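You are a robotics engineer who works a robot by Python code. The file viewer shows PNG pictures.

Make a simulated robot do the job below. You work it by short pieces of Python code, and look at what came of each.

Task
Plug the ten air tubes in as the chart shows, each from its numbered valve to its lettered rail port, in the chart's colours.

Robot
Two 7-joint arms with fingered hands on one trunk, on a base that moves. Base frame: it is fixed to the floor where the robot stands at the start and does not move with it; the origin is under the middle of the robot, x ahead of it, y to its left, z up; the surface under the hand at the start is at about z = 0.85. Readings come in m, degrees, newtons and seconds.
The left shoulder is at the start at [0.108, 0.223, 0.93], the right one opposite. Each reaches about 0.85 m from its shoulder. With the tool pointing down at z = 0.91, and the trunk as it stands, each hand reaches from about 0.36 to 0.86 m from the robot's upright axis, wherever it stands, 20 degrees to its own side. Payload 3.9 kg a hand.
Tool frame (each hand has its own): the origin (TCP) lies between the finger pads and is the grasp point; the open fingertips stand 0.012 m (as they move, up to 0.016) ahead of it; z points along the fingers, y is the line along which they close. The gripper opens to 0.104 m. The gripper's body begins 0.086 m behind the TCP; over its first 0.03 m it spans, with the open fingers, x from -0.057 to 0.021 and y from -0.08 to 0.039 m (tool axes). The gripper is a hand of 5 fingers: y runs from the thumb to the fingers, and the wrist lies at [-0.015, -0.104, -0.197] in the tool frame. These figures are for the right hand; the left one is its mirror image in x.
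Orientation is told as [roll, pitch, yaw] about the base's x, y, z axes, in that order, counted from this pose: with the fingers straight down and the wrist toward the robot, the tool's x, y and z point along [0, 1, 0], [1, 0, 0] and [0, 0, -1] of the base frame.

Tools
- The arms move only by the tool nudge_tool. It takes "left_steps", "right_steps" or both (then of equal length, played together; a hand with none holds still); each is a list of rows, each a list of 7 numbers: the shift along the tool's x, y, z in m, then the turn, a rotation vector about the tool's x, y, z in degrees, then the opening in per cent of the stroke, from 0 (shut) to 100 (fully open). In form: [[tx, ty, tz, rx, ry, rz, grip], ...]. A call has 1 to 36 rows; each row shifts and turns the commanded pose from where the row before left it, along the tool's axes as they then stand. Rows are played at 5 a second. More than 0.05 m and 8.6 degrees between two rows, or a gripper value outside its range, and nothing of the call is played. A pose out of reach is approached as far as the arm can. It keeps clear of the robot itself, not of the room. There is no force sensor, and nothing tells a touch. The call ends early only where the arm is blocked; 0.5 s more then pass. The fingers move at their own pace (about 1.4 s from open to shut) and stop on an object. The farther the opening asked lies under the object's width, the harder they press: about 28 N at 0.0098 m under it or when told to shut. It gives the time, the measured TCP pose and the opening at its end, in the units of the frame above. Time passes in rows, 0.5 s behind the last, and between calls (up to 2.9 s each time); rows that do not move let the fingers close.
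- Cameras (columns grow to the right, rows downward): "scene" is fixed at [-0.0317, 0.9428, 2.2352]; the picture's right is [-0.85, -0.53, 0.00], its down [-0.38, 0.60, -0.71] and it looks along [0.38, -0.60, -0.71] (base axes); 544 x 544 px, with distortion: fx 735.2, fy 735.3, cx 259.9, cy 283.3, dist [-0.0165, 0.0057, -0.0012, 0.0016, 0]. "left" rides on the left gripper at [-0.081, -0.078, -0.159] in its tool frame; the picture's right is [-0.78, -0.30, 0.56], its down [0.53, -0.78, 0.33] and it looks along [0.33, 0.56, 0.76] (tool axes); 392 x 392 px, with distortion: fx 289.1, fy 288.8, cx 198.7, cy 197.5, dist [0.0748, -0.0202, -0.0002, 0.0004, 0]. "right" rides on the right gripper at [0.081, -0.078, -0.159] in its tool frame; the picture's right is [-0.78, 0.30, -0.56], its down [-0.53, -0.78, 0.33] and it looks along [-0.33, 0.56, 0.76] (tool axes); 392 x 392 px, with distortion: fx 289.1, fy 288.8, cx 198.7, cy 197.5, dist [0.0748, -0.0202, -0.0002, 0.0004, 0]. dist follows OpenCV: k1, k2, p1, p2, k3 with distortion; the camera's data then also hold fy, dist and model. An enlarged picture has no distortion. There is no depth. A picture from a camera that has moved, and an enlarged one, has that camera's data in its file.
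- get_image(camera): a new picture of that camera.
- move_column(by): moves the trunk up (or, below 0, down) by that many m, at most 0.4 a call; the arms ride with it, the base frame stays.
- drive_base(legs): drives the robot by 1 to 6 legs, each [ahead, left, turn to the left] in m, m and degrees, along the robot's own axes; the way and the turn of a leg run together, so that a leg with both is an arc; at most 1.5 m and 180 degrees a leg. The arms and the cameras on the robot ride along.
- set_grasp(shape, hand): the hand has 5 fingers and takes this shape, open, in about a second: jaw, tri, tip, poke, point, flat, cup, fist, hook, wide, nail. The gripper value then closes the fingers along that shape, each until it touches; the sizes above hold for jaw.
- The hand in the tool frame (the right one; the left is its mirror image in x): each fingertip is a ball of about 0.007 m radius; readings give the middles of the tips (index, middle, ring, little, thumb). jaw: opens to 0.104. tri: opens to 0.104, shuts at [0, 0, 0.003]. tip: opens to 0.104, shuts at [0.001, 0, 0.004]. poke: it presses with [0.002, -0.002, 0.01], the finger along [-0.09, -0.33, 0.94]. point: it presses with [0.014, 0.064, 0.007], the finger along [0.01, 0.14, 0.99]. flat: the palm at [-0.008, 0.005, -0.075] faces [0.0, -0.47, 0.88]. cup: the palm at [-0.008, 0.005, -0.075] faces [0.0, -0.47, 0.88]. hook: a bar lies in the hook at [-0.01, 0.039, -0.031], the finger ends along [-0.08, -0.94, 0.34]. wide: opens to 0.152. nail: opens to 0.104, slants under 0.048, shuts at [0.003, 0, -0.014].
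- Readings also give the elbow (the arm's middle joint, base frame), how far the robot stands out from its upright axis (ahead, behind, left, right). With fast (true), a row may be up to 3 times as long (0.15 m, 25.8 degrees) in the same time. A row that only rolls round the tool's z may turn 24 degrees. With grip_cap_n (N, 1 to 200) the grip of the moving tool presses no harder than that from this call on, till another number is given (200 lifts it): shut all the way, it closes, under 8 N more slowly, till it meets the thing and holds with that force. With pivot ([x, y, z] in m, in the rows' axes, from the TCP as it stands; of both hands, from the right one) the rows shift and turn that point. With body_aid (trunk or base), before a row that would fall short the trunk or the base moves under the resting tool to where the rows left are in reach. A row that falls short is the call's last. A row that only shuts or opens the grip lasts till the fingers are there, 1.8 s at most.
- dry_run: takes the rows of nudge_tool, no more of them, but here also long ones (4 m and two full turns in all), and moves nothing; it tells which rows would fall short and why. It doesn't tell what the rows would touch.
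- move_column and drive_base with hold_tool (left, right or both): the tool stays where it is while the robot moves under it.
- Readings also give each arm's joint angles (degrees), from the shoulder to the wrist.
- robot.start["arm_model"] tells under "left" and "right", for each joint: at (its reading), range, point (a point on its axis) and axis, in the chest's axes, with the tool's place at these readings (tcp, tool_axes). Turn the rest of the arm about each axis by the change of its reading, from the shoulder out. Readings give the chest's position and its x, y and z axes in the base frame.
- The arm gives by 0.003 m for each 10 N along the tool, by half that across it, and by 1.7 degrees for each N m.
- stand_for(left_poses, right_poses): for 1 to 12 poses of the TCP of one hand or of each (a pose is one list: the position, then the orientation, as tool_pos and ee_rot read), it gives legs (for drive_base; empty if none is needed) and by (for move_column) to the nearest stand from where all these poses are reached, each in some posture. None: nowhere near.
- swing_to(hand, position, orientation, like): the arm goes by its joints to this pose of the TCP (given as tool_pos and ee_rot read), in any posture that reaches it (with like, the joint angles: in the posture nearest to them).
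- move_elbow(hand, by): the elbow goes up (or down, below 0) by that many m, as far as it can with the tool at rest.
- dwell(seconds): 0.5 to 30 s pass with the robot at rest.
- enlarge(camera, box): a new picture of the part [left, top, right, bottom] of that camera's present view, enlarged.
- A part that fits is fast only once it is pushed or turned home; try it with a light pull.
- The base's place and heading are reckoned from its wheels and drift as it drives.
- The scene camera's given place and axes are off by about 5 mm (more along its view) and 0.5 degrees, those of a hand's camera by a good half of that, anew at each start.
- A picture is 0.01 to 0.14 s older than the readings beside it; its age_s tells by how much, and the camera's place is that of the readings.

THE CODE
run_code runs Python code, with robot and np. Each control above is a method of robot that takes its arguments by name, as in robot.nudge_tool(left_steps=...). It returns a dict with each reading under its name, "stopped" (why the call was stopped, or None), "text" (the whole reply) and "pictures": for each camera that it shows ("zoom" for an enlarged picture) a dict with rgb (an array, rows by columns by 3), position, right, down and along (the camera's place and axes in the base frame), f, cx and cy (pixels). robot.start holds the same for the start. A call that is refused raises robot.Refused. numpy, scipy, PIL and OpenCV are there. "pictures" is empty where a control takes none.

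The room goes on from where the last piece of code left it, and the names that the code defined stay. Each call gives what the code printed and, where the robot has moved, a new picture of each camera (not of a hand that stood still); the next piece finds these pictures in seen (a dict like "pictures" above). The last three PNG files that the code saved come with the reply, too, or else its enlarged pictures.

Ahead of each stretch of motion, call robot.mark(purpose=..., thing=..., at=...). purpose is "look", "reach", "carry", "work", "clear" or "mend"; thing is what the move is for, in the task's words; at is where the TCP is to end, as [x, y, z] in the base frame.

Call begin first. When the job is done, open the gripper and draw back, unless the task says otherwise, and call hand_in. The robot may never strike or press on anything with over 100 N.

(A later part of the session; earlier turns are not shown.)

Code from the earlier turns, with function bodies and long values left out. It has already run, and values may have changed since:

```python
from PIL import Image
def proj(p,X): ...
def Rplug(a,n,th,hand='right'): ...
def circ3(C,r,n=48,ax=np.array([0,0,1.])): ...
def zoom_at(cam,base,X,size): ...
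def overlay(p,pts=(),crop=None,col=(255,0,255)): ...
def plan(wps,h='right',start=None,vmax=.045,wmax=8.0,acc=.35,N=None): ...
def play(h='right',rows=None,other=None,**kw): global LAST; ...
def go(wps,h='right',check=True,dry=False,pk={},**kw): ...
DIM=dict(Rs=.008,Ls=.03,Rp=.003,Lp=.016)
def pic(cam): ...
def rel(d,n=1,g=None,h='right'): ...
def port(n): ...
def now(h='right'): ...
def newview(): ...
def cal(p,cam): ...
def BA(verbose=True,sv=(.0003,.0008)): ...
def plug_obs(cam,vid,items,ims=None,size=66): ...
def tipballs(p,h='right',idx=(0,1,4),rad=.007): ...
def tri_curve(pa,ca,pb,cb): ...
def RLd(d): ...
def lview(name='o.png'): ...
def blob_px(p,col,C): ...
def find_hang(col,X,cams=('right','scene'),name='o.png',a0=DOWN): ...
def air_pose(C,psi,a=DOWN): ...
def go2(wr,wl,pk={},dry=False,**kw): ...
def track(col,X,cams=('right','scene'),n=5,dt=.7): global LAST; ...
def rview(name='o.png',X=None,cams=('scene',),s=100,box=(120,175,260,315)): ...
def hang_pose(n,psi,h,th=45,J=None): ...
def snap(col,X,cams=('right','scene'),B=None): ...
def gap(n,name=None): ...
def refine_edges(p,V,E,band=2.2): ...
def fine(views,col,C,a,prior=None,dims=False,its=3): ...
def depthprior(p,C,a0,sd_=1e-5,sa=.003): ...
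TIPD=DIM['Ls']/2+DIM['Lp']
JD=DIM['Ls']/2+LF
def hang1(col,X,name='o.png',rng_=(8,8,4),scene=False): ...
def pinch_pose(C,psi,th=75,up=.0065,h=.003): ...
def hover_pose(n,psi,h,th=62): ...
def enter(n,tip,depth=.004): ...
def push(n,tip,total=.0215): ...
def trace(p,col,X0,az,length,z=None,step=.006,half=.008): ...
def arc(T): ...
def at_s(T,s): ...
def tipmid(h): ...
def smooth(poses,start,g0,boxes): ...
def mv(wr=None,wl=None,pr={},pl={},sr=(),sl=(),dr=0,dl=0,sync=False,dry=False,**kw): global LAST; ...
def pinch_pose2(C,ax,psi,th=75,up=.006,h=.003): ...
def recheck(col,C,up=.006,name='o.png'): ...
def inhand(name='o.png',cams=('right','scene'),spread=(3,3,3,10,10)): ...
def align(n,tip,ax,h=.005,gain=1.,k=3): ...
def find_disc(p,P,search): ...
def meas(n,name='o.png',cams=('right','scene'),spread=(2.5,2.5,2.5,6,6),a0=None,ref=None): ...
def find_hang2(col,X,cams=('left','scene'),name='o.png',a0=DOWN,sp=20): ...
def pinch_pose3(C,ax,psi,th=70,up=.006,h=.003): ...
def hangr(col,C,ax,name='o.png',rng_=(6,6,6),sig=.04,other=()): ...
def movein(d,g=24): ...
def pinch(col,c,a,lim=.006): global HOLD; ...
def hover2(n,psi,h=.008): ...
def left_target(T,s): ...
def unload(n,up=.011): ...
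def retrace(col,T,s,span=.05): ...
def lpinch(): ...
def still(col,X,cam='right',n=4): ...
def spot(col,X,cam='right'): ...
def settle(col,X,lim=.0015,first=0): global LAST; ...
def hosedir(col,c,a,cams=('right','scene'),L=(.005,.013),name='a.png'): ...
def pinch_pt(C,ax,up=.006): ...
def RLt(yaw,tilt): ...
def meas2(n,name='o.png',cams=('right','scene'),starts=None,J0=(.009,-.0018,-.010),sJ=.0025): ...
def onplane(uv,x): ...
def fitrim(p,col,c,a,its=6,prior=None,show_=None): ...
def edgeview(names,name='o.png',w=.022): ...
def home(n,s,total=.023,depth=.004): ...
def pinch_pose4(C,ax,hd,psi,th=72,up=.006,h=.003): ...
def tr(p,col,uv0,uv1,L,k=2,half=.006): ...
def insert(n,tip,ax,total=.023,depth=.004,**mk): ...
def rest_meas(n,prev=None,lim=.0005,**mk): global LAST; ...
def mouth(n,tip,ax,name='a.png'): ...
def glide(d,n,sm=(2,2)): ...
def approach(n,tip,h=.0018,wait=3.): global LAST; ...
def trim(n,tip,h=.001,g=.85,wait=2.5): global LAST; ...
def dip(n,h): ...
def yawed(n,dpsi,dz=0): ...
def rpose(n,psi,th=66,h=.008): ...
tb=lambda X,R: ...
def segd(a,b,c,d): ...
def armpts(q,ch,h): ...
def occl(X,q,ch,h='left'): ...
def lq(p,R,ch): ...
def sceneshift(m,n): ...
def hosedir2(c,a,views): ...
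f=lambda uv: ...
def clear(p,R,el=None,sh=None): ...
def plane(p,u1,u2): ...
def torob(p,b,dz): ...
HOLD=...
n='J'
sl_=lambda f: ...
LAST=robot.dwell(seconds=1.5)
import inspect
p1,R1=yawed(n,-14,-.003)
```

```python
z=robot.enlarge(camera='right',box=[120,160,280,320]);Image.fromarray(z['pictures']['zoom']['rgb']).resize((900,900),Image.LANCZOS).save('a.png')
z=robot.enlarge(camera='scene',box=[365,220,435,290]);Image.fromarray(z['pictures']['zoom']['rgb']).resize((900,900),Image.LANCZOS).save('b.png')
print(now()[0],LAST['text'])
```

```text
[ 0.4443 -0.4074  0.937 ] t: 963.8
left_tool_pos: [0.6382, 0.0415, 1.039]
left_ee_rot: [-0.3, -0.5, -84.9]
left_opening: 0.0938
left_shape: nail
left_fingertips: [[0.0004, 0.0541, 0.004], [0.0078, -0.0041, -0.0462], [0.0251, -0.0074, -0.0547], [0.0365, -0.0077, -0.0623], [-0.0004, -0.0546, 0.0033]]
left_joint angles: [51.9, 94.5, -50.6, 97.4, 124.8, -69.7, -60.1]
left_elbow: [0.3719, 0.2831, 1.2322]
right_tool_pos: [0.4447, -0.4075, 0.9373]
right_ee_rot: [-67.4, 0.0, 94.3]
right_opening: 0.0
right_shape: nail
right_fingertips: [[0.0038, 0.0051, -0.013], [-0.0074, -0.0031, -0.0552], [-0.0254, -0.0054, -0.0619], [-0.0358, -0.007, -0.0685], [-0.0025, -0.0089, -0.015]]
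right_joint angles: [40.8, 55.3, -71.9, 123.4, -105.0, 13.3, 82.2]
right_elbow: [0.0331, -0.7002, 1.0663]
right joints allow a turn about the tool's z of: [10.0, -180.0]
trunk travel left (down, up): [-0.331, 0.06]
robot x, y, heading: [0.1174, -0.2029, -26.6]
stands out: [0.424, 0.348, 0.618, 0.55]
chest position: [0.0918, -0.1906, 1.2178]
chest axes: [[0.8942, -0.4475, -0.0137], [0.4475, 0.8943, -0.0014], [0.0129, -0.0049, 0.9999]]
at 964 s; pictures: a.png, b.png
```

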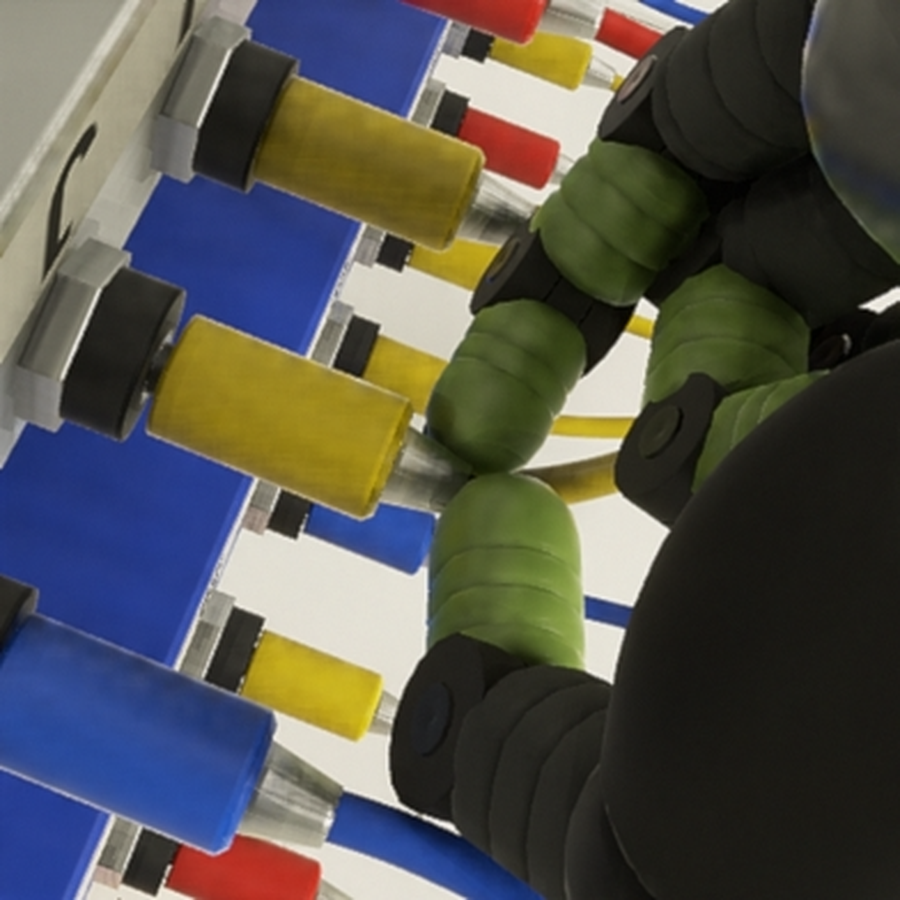

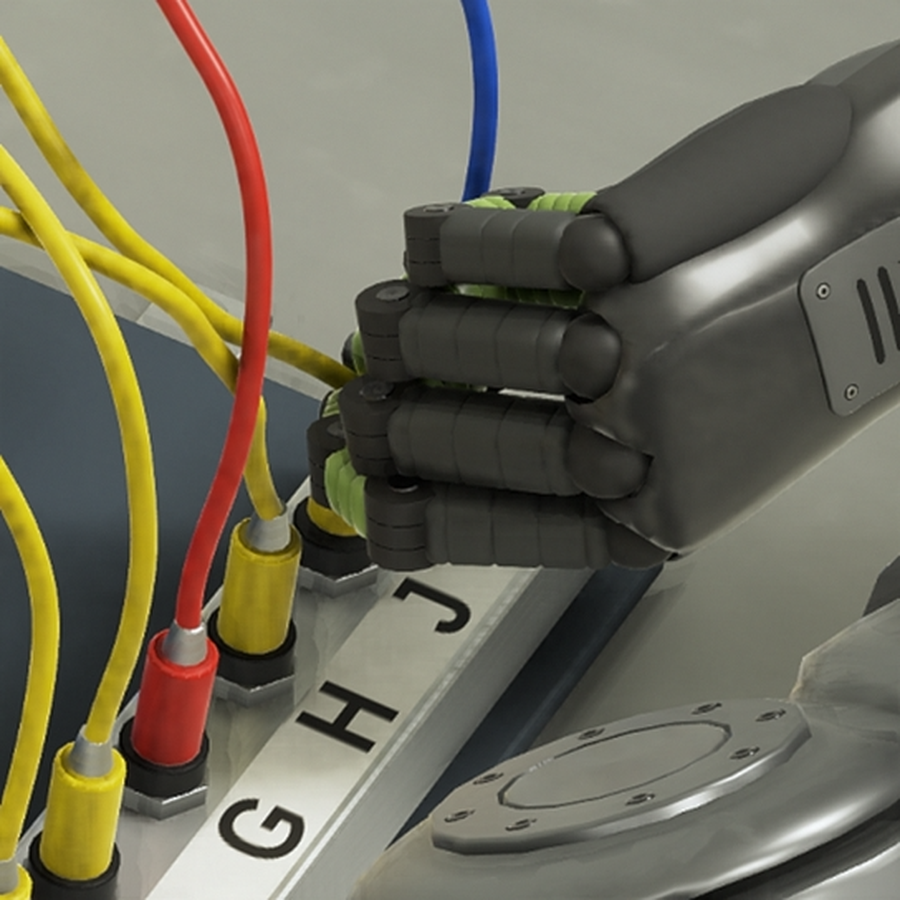

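```python
print(DIM,JD,TIPD,HOLD);P=port('J');print(P,port('H'),port('K'))
t,R=now();T=np.array(LAST['right_fingertips'])
for x in T:print(((t+R@x-P)*1e3).round(1))
print('J held at',((t+R@(HOLD['c']-HOLD['a']*JD)-P)*1e3).round(1),(HOLD['c']-HOLD['a']*JD).round(4))
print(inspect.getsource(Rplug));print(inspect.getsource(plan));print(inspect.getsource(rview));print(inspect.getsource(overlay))
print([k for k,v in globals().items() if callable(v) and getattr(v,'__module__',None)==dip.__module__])
```

```text
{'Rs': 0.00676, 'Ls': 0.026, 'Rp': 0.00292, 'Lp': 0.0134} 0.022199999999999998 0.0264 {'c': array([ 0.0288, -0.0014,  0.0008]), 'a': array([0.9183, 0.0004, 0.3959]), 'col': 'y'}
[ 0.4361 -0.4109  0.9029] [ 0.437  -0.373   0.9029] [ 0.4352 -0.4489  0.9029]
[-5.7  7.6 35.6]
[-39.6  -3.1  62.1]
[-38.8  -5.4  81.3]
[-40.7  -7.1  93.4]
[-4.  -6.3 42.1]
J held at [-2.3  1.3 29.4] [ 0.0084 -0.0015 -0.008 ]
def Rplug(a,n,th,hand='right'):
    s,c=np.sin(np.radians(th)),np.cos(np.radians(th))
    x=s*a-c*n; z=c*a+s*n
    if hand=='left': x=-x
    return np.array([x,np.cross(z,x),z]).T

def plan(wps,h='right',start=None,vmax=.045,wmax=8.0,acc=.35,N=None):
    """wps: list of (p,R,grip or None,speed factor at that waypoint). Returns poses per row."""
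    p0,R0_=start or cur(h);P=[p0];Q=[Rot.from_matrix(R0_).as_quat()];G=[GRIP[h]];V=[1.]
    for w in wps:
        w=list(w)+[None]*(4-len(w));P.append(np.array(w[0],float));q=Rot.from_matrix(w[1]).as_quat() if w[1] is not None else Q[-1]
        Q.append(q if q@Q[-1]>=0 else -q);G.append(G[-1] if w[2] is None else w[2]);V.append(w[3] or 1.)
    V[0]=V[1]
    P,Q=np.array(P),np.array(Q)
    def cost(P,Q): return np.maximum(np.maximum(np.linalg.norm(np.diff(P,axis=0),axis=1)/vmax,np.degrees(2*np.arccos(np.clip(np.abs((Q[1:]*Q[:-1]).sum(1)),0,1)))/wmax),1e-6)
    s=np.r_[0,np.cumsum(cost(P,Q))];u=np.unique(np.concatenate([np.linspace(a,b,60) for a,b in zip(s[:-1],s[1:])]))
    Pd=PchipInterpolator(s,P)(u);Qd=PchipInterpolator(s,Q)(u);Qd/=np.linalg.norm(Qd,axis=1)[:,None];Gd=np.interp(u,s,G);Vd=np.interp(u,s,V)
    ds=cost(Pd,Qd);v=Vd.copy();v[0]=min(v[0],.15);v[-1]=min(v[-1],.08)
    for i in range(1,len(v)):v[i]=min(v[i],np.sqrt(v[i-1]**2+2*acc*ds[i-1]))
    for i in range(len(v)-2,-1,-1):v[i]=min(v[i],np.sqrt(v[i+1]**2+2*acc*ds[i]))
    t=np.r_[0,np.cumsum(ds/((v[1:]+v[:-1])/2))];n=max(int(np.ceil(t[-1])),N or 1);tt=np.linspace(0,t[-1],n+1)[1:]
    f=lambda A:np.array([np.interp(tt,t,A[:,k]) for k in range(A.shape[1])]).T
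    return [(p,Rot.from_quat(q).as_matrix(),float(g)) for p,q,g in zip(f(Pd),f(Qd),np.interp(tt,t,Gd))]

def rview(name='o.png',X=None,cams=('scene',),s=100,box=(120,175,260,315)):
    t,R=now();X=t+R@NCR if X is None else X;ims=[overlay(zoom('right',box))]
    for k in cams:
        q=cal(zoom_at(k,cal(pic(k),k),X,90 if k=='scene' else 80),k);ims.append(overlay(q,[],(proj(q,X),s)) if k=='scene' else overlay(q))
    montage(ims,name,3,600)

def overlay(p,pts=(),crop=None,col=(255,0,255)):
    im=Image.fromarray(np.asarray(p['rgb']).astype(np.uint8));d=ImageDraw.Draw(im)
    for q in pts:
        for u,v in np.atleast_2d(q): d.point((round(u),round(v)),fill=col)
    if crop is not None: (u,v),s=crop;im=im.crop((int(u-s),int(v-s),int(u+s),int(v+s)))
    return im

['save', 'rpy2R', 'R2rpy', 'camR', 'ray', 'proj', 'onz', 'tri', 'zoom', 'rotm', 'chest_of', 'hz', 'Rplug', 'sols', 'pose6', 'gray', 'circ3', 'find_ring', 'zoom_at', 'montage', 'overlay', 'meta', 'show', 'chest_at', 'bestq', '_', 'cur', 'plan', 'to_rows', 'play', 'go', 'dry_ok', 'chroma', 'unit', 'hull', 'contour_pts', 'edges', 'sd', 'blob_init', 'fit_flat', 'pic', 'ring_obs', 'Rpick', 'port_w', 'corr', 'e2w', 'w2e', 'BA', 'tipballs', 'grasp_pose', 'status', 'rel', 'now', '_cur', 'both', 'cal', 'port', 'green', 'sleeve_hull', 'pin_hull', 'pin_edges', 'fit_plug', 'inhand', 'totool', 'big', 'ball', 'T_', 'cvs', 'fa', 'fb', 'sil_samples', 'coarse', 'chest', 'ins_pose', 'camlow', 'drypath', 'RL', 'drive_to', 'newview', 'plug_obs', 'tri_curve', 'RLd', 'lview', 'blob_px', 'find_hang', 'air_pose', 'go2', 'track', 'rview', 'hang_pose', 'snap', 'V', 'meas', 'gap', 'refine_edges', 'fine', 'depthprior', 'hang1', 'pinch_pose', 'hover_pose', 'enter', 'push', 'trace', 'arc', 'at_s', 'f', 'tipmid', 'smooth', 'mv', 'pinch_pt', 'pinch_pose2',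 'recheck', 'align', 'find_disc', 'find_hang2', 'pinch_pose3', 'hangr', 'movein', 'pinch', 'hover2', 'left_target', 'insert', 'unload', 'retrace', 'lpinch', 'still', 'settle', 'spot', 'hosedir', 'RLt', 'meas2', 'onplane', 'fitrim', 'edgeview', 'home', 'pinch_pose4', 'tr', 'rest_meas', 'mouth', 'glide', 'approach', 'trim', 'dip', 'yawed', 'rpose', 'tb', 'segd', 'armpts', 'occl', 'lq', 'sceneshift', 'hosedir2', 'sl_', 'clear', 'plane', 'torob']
at 964 s; pictures: none, as the robot has not moved
```

```python
robot.mark(purpose='work',thing='yellow tube 10 plug into rail port J',at=[.4445,-.4075,.934])
play('right',rel([0,0,-.0035],2)+rel([0,0,0],1)); gap(n,'b.png'); print(now()[0],LAST['right_fingertips'])
z=robot.enlarge(camera='right',box=[120,160,280,320]);Image.fromarray(z['pictures']['zoom']['rgb']).resize((900,900),Image.LANCZOS).save('a.png')
```

```text
t 964.6 stop None | [0.4458, -0.4079, 0.9364] [-67.6, 0.1, 94.3] open 0.0 q [41.0, 55.1, -72.1, 123.0, -104.5, 13.1, 81.5] elb [0.034, -0.7005, 1.0652] chest [0.0908, -0.19, 1.2172]
[ 0.4458 -0.4075  0.9368] [[0.0038, 0.0051, -0.013], [-0.008, -0.0017, -0.0582], [-0.0246, -0.0047, -0.0646], [-0.0363, -0.0057, -0.0695], [-0.0025, -0.0089, -0.015]]
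at 965 s; pictures: scene, b.png, a.png
```

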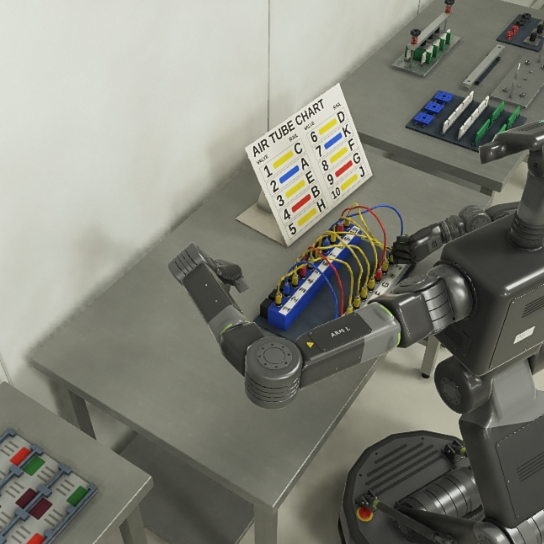

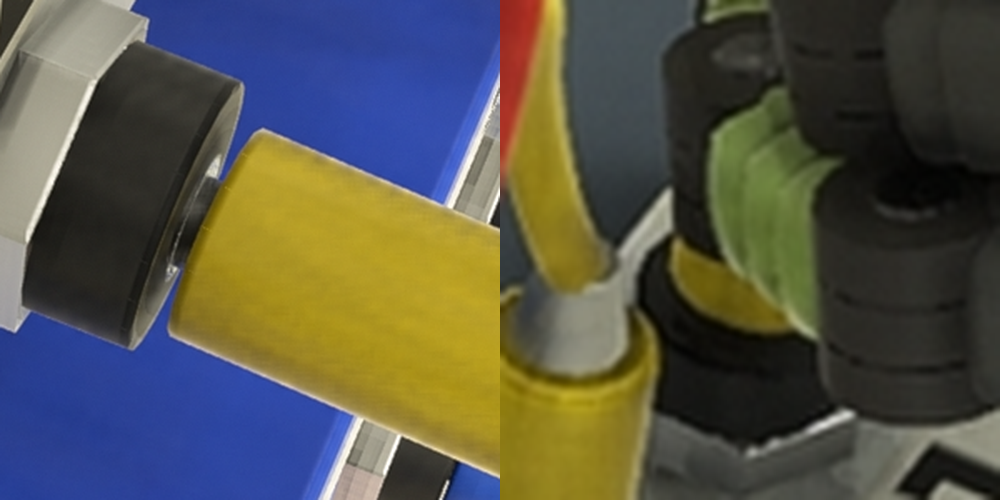

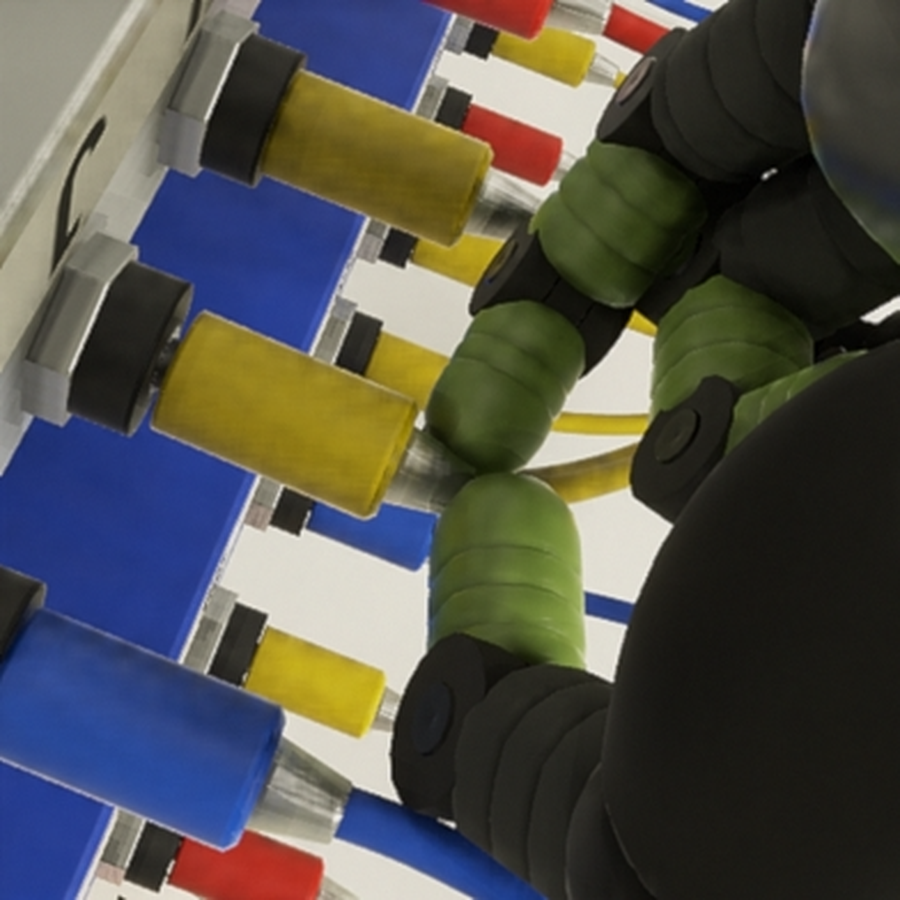

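```python
robot.mark(purpose='mend',thing='yellow tube 10 plug in rail port J: grip anew',at=[.4463,-.4086,.939])
play('right',rel([0,0,.005],1,0)+rel([0,0,.005],2,11)+rel([0,0,0],1,11)); gap(n,'b.png'); t,R=now();print(t,LAST['right_fingertips'])
for x in np.array(LAST['right_fingertips'])[[0,4]]:print(((t+R@x-P)*1e3).round(1))
z=robot.enlarge(camera='right',box=[120,160,280,320]);Image.fromarray(z['pictures']['zoom']['rgb']).resize((900,900),Image.LANCZOS).save('a.png')
z=robot.enlarge(camera='scene',box=[365,220,435,290]);Image.fromarray(z['pictures']['zoom']['rgb']).resize((900,900),Image.LANCZOS).save('c.png')
```

```text
t 965.9 stop None | [0.446, -0.4086, 0.9388] [-67.2, 0.2, 94.4] open 0.0127 q [40.5, 55.2, -70.8, 123.7, -106.0, 14.5, 83.5] elb [0.0311, -0.7004, 1.0692] chest [0.0913, -0.1906, 1.2167]
[ 0.4457 -0.4074  0.9399] [[0.0021, 0.0133, -0.0135], [-0.0071, -0.0041, -0.0486], [-0.0258, -0.0074, -0.0553], [-0.0373, -0.0082, -0.0622], [0.0038, -0.0146, -0.0154]]
[-4.6 15.9 40.3]
[ -4.9 -12.1  39.6]
at 966 s; pictures: scene, right, b.png, a.png, c.png
```

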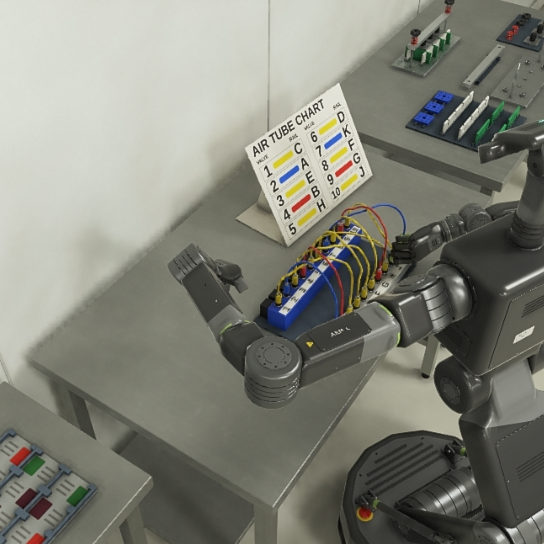

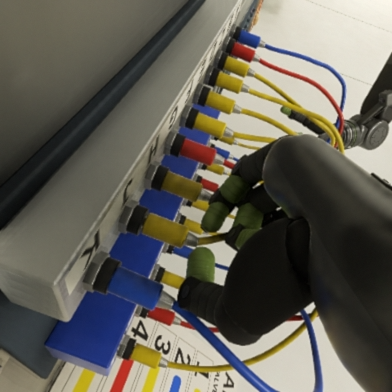

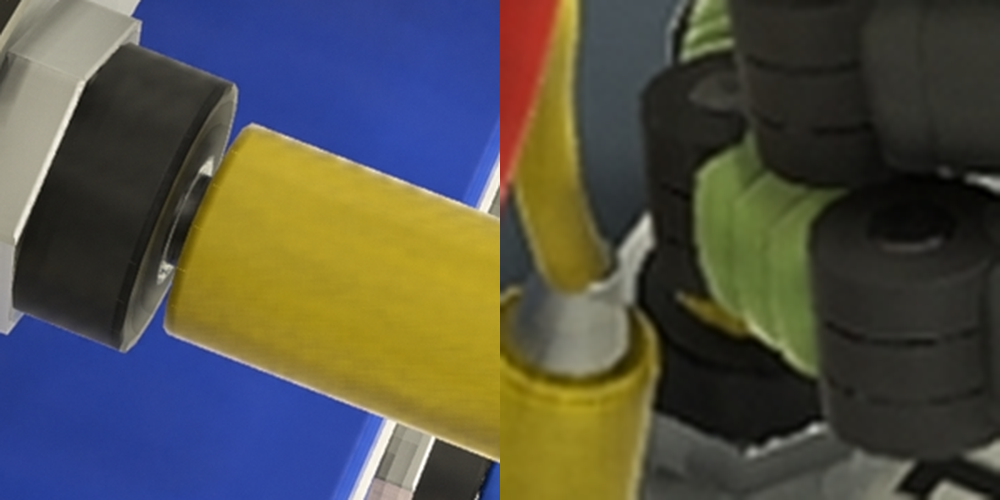

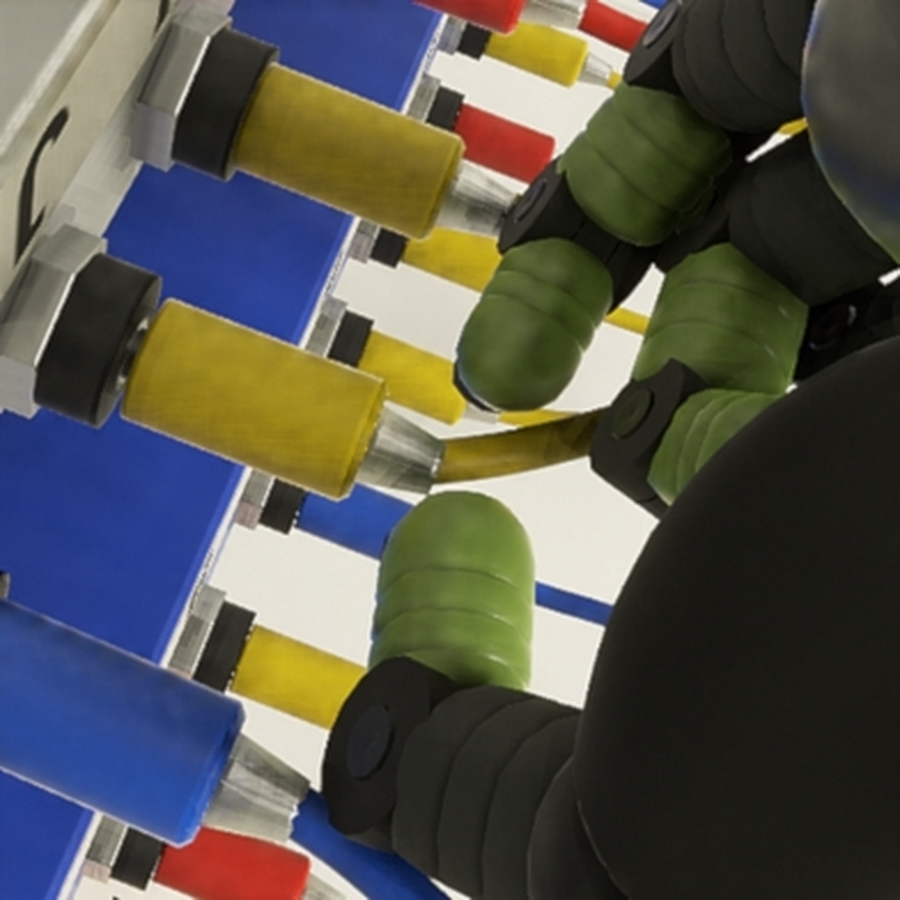

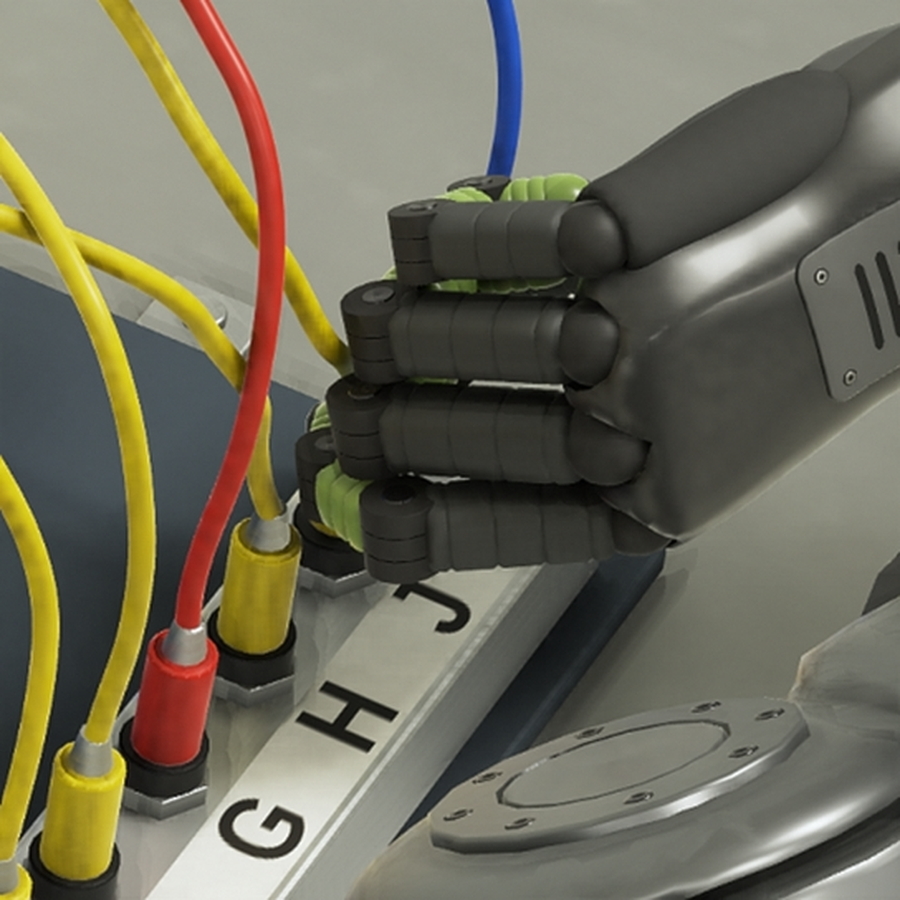

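```python
t,R=now();B=cal(pic('right'),'right');p=cal(zoom_at('right',B,P+[0,0,.025],110),'right')
px=p['f']/((P-p['position'])@p['along'])/1e3;uv,sc=find_disc(p,P,3.5*px);print((uv-proj(p,P))/px,sc)
T=np.array(LAST['right_fingertips'])[[0,4]];pts=[]
for x in T:
    X=t+R@x;c=proj(p,X);r=.007*p['f']/((X-p['position'])@p['along']);a=np.linspace(0,6.28,120);pts.append(np.c_[c[0]+r*np.cos(a),c[1]+r*np.sin(a)])
for h,r in((0,.0093),(.002,.00676),(.028,.00676),(.036,.0032)):pts.append(proj(p,circ3(P+[0,0,h],r,60)))
overlay(p,pts).resize((1000,1000),Image.LANCZOS).save('a.png')
```

```text
[-0.3673 -0.6378] 11.072915316842035
at 966 s; pictures: a.png
```

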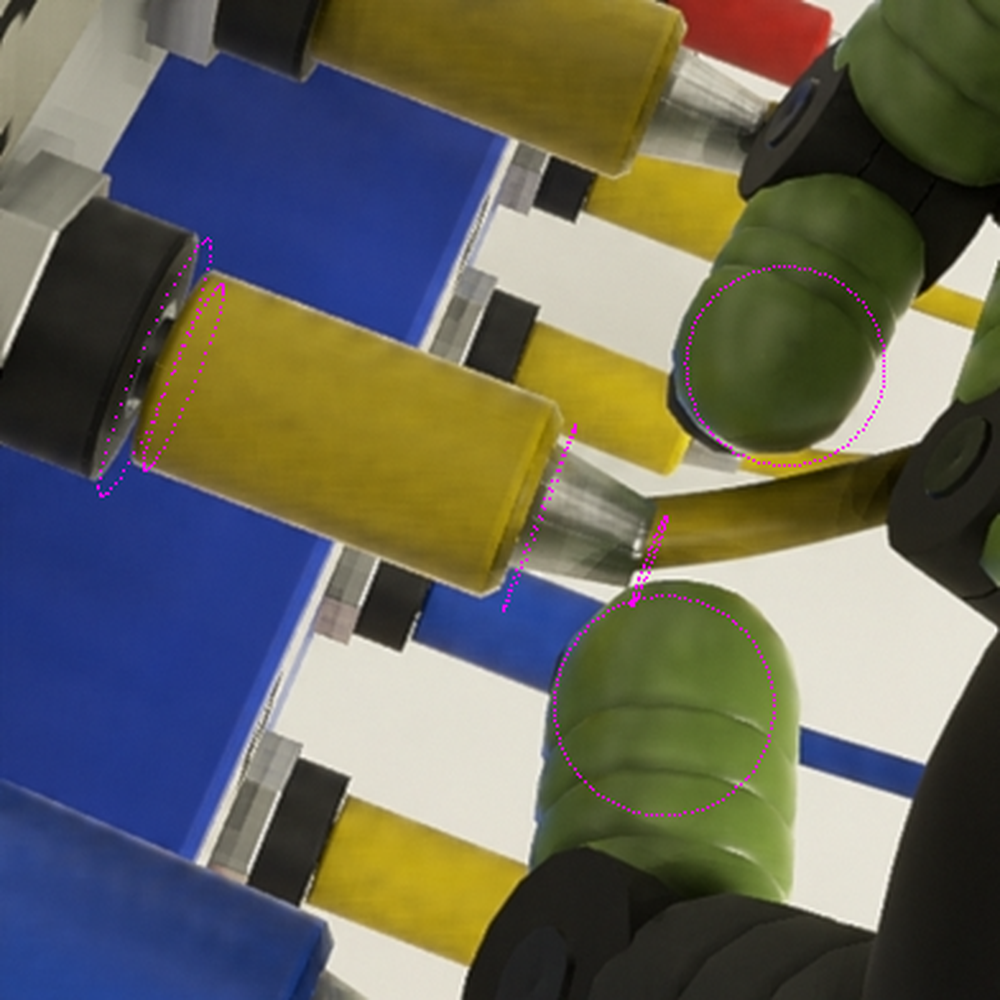

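```python
robot.mark(purpose='mend',thing='yellow tube 10 plug in rail port J: grip anew',at=[.4517,-.4098,.9357])
play('right',rel([.003,-.0006,-.001],1,8)+rel([.0027,-.0006,-.0023],1,6)+rel([0,0,0],1,6)+rel([0,0,0],1,0)+rel([0,0,0],1,0),grip_cap_n=20); gap(n,'b.png'); t,R=now();print(t,LAST['right_fingertips'])
for x in np.array(LAST['right_fingertips'])[[0,4]]:print(((t+R@x-P)*1e3).round(1))
z=robot.enlarge(camera='right',box=[120,160,280,320]);Image.fromarray(z['pictures']['zoom']['rgb']).resize((900,900),Image.LANCZOS).save('a.png')
z=robot.enlarge(camera='scene',box=[365,220,435,290]);Image.fromarray(z['pictures']['zoom']['rgb']).resize((900,900),Image.LANCZOS).save('c.png')
```

```text
t 967.6 stop None | [0.451, -0.4106, 0.937] [-67.2, 0.2, 94.2] open 0.0025 q [41.1, 54.4, -71.2, 122.5, -104.6, 14.4, 82.1] elb [0.0362, -0.7005, 1.0672] chest [0.0918, -0.1915, 1.2175]
[ 0.4523 -0.4097  0.9382] [[0.004, 0.0072, -0.0151], [-0.0091, -0.0042, -0.0567], [-0.0255, -0.0073, -0.0628], [-0.036, -0.0066, -0.0692], [0.0018, -0.0075, -0.017]]
[ 0.2  7.4 37.4]
[ 0.4 -7.4 40.3]
at 968 s; pictures: scene, right, b.png, a.png, c.png
```

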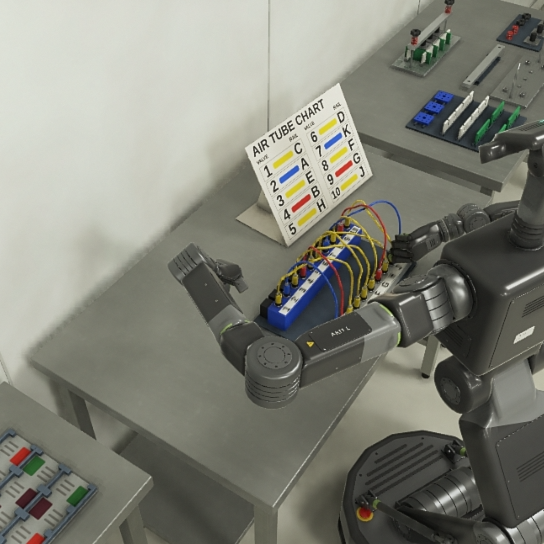

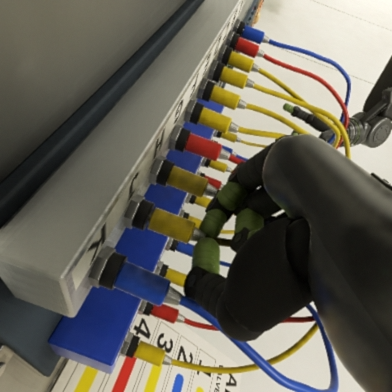

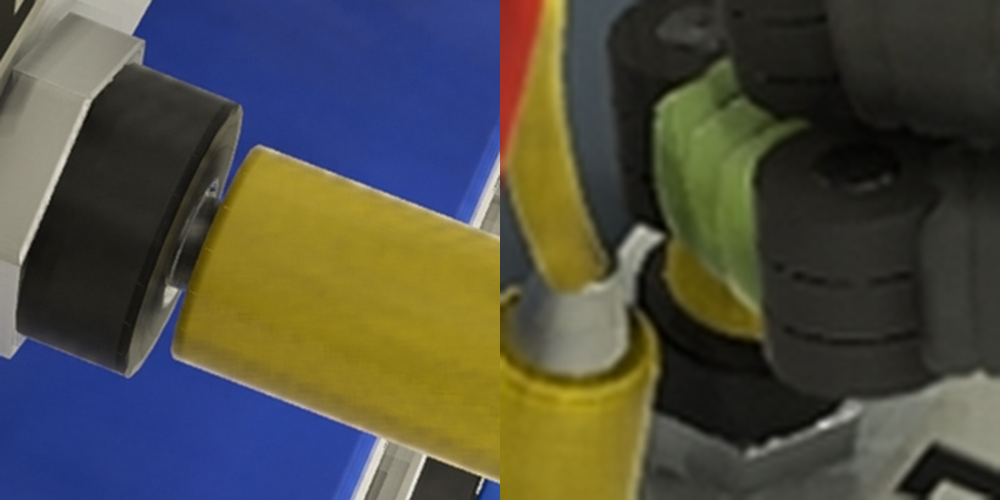

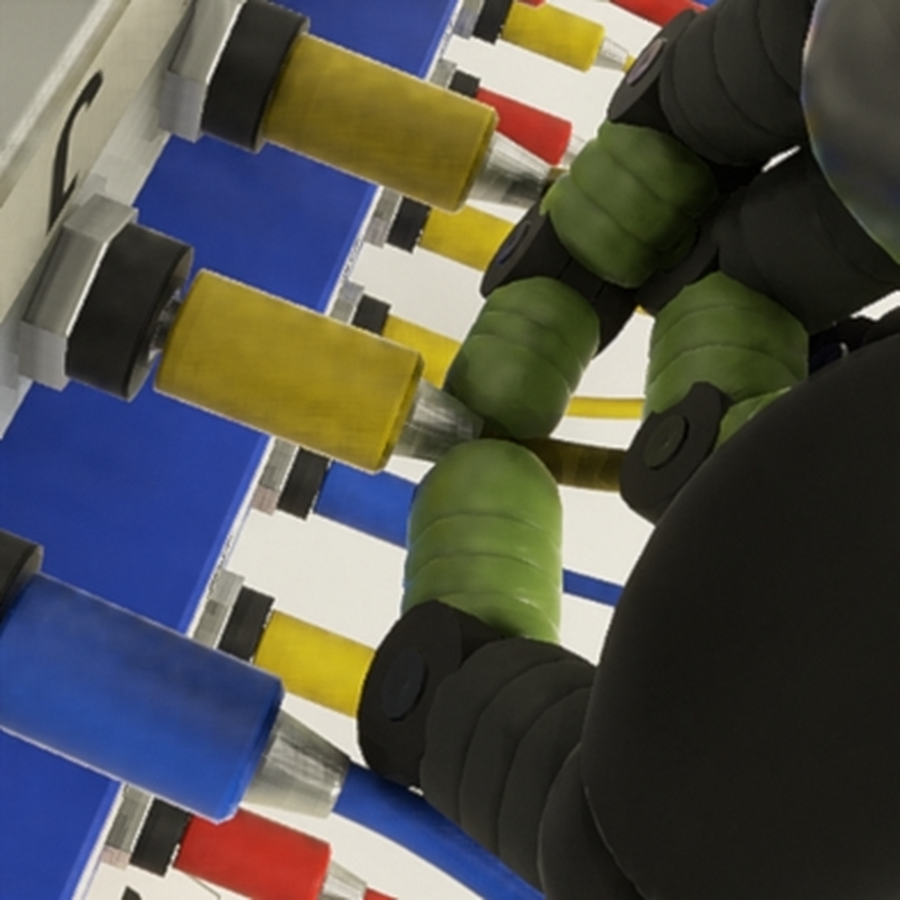

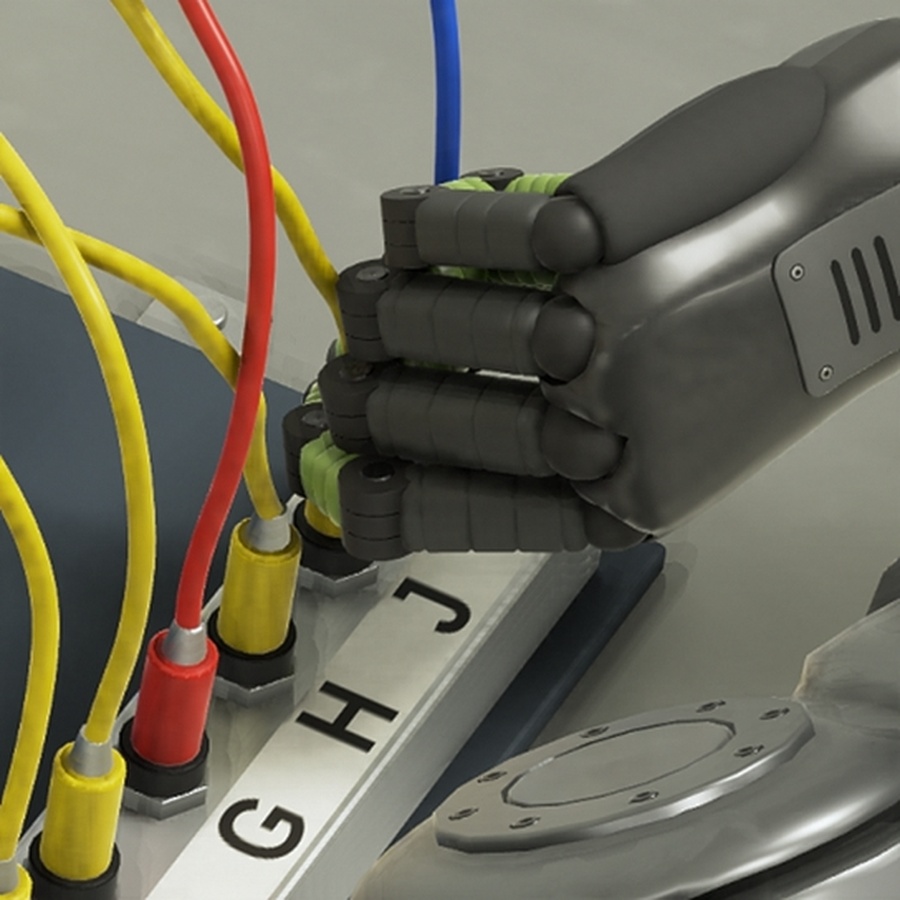

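```python
robot.mark(purpose='work',thing='yellow tube 10 plug into rail port J',at=[.4517,-.41,.932])
play('right',rel([.0004,0,-.008],4)+rel([0,0,0],1)); gap(n,'b.png'); t,R=now();print(t,LAST['right_fingertips'])
for x in np.array(LAST['right_fingertips'])[[0,4]]:print(((t+R@x-P)*1e3).round(1))
z=robot.enlarge(camera='right',box=[120,160,280,320]);Image.fromarray(z['pictures']['zoom']['rgb']).resize((900,900),Image.LANCZOS).save('a.png')
```

```text
t 968.8 stop None | [0.451, -0.4084, 0.9344] [-67.6, 0.2, 94.2] open 0.0025 q [41.2, 54.3, -71.9, 121.8, -103.0, 13.5, 80.1] elb [0.0362, -0.7005, 1.0672] chest [0.0915, -0.1916, 1.2181]
[ 0.4519 -0.408   0.9347] [[0.004, 0.0072, -0.0151], [-0.0094, -0.002, -0.0596], [-0.0257, -0.0035, -0.0659], [-0.0368, -0.0051, -0.0698], [0.0018, -0.0075, -0.017]]
[-0.2  9.  33.9]
[-0.  -5.7 36.7]
at 969 s; pictures: scene, right, b.png, a.png
```

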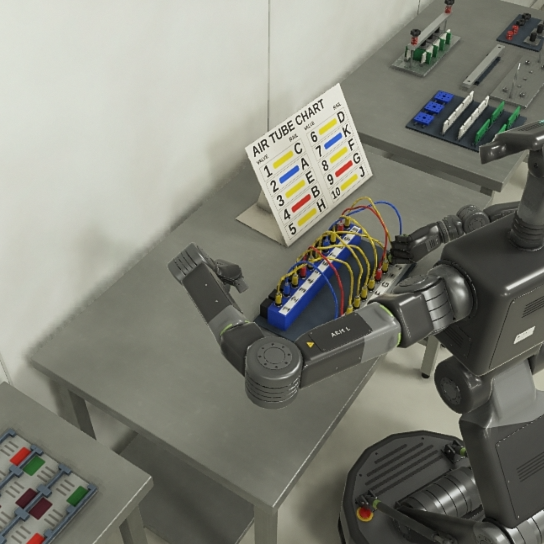

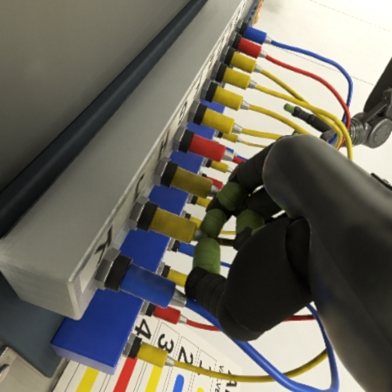

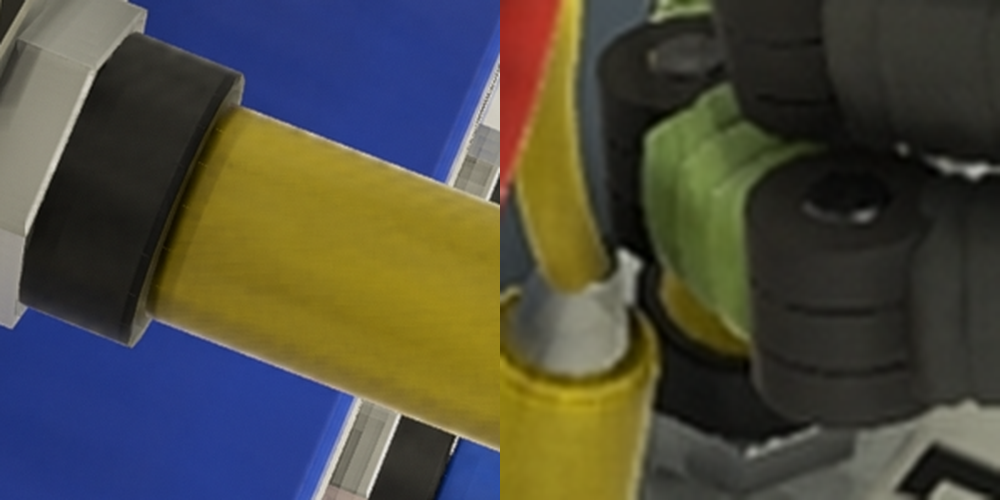

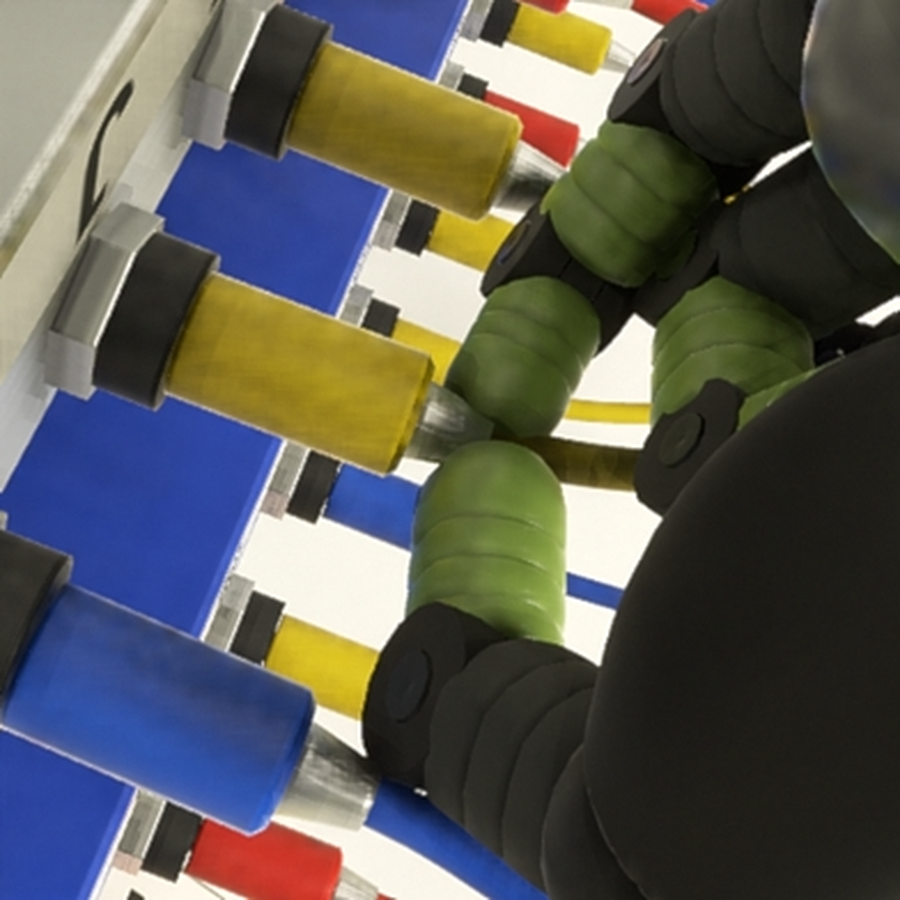

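```python
play('right',rel([-.0004,0,.0095],3)+rel([0,0,0],1));gap(n,'b.png'); t,R=now();print(t,LAST['right_fingertips'])
z=robot.enlarge(camera='right',box=[120,160,280,320]);Image.fromarray(z['pictures']['zoom']['rgb']).resize((900,900),Image.LANCZOS).save('a.png')
```

```text
t 970.3 stop None | [0.4505, -0.4097, 0.9371] [-67.2, 0.0, 94.3] open 0.0003 q [41.0, 54.4, -71.2, 122.3, -103.8, 14.3, 81.5] elb [0.0362, -0.7005, 1.0672] chest [0.0921, -0.1908, 1.2159]
[ 0.4508 -0.4079  0.9357] [[0.0039, 0.0076, -0.014], [-0.0094, -0.002, -0.0596], [-0.0257, -0.0035, -0.0659], [-0.0368, -0.0051, -0.0698], [0.002, -0.0068, -0.0158]]
at 970 s; pictures: scene, b.png, a.png
```

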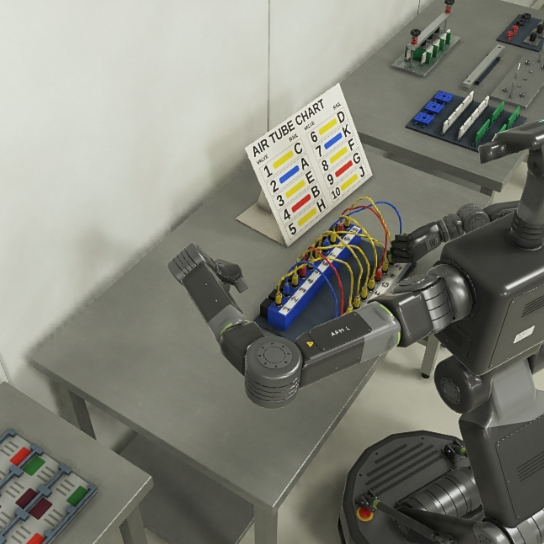

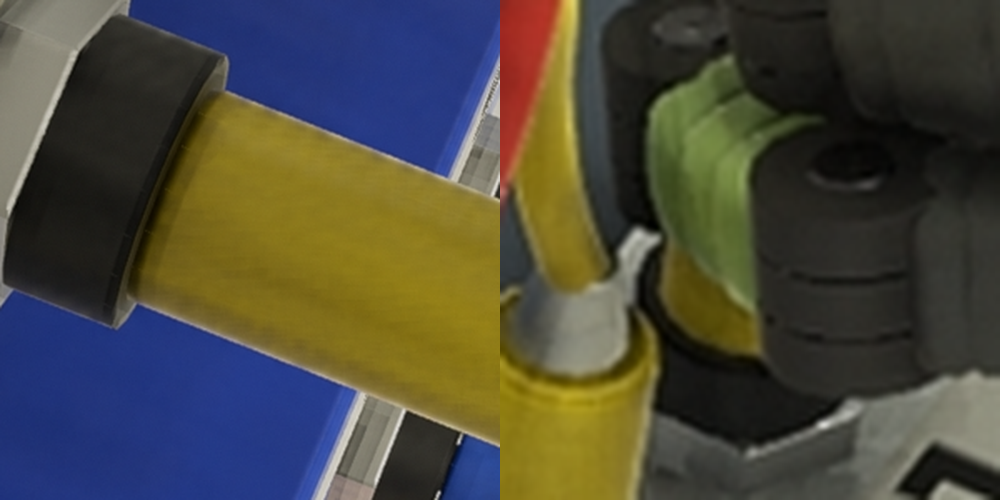

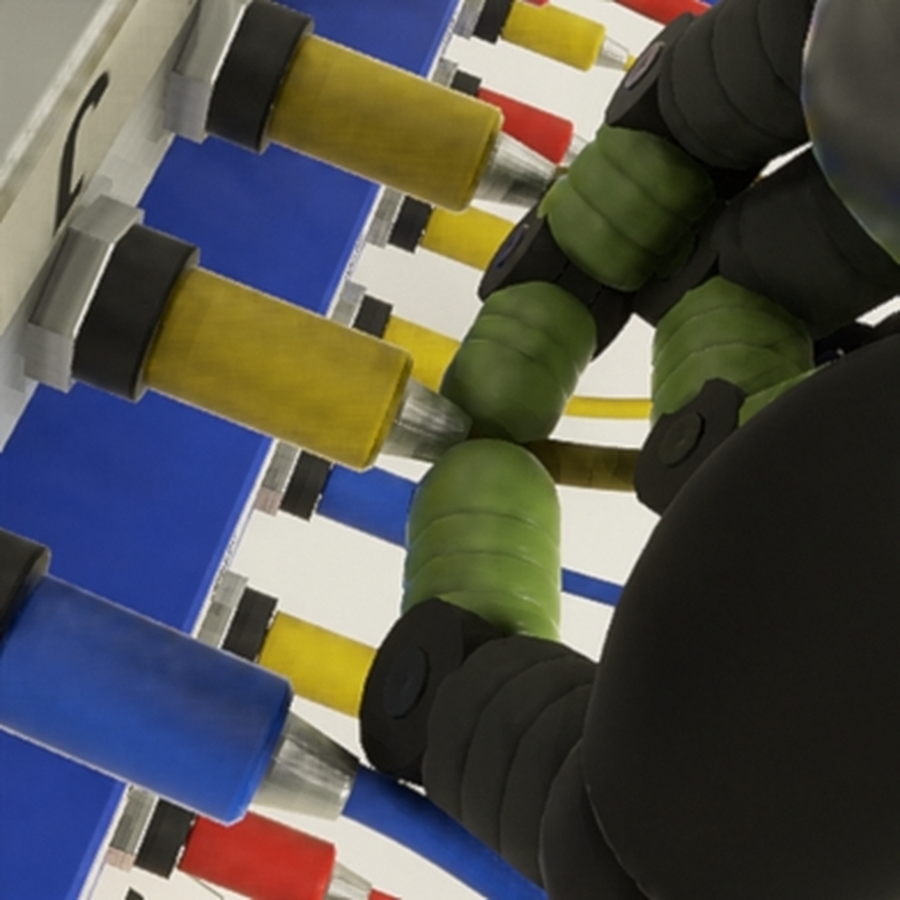

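```python
play('right',rel([0,0,.0035],2)+rel([0,0,0],1));gap(n,'b.png'); t,R=now();print(t,LAST['right_fingertips'])
z=robot.enlarge(camera='right',box=[120,160,280,320]);Image.fromarray(z['pictures']['zoom']['rgb']).resize((900,900),Image.LANCZOS).save('a.png')
```

```text
t 971.5 stop None | [0.4521, -0.4092, 0.9393] [-67.3, 0.0, 94.3] open 0.0 q [41.1, 54.3, -70.7, 122.6, -104.3, 14.6, 82.0] elb [0.0362, -0.7005, 1.0672] chest [0.0925, -0.1912, 1.216]
[ 0.4531 -0.4095  0.9402] [[0.0035, 0.0038, -0.015], [-0.0094, -0.002, -0.0596], [-0.0257, -0.0035, -0.0659], [-0.0368, -0.0051, -0.0698], [0.0034, -0.0054, -0.0169]]
at 972 s; pictures: scene, right, b.png, a.png
```

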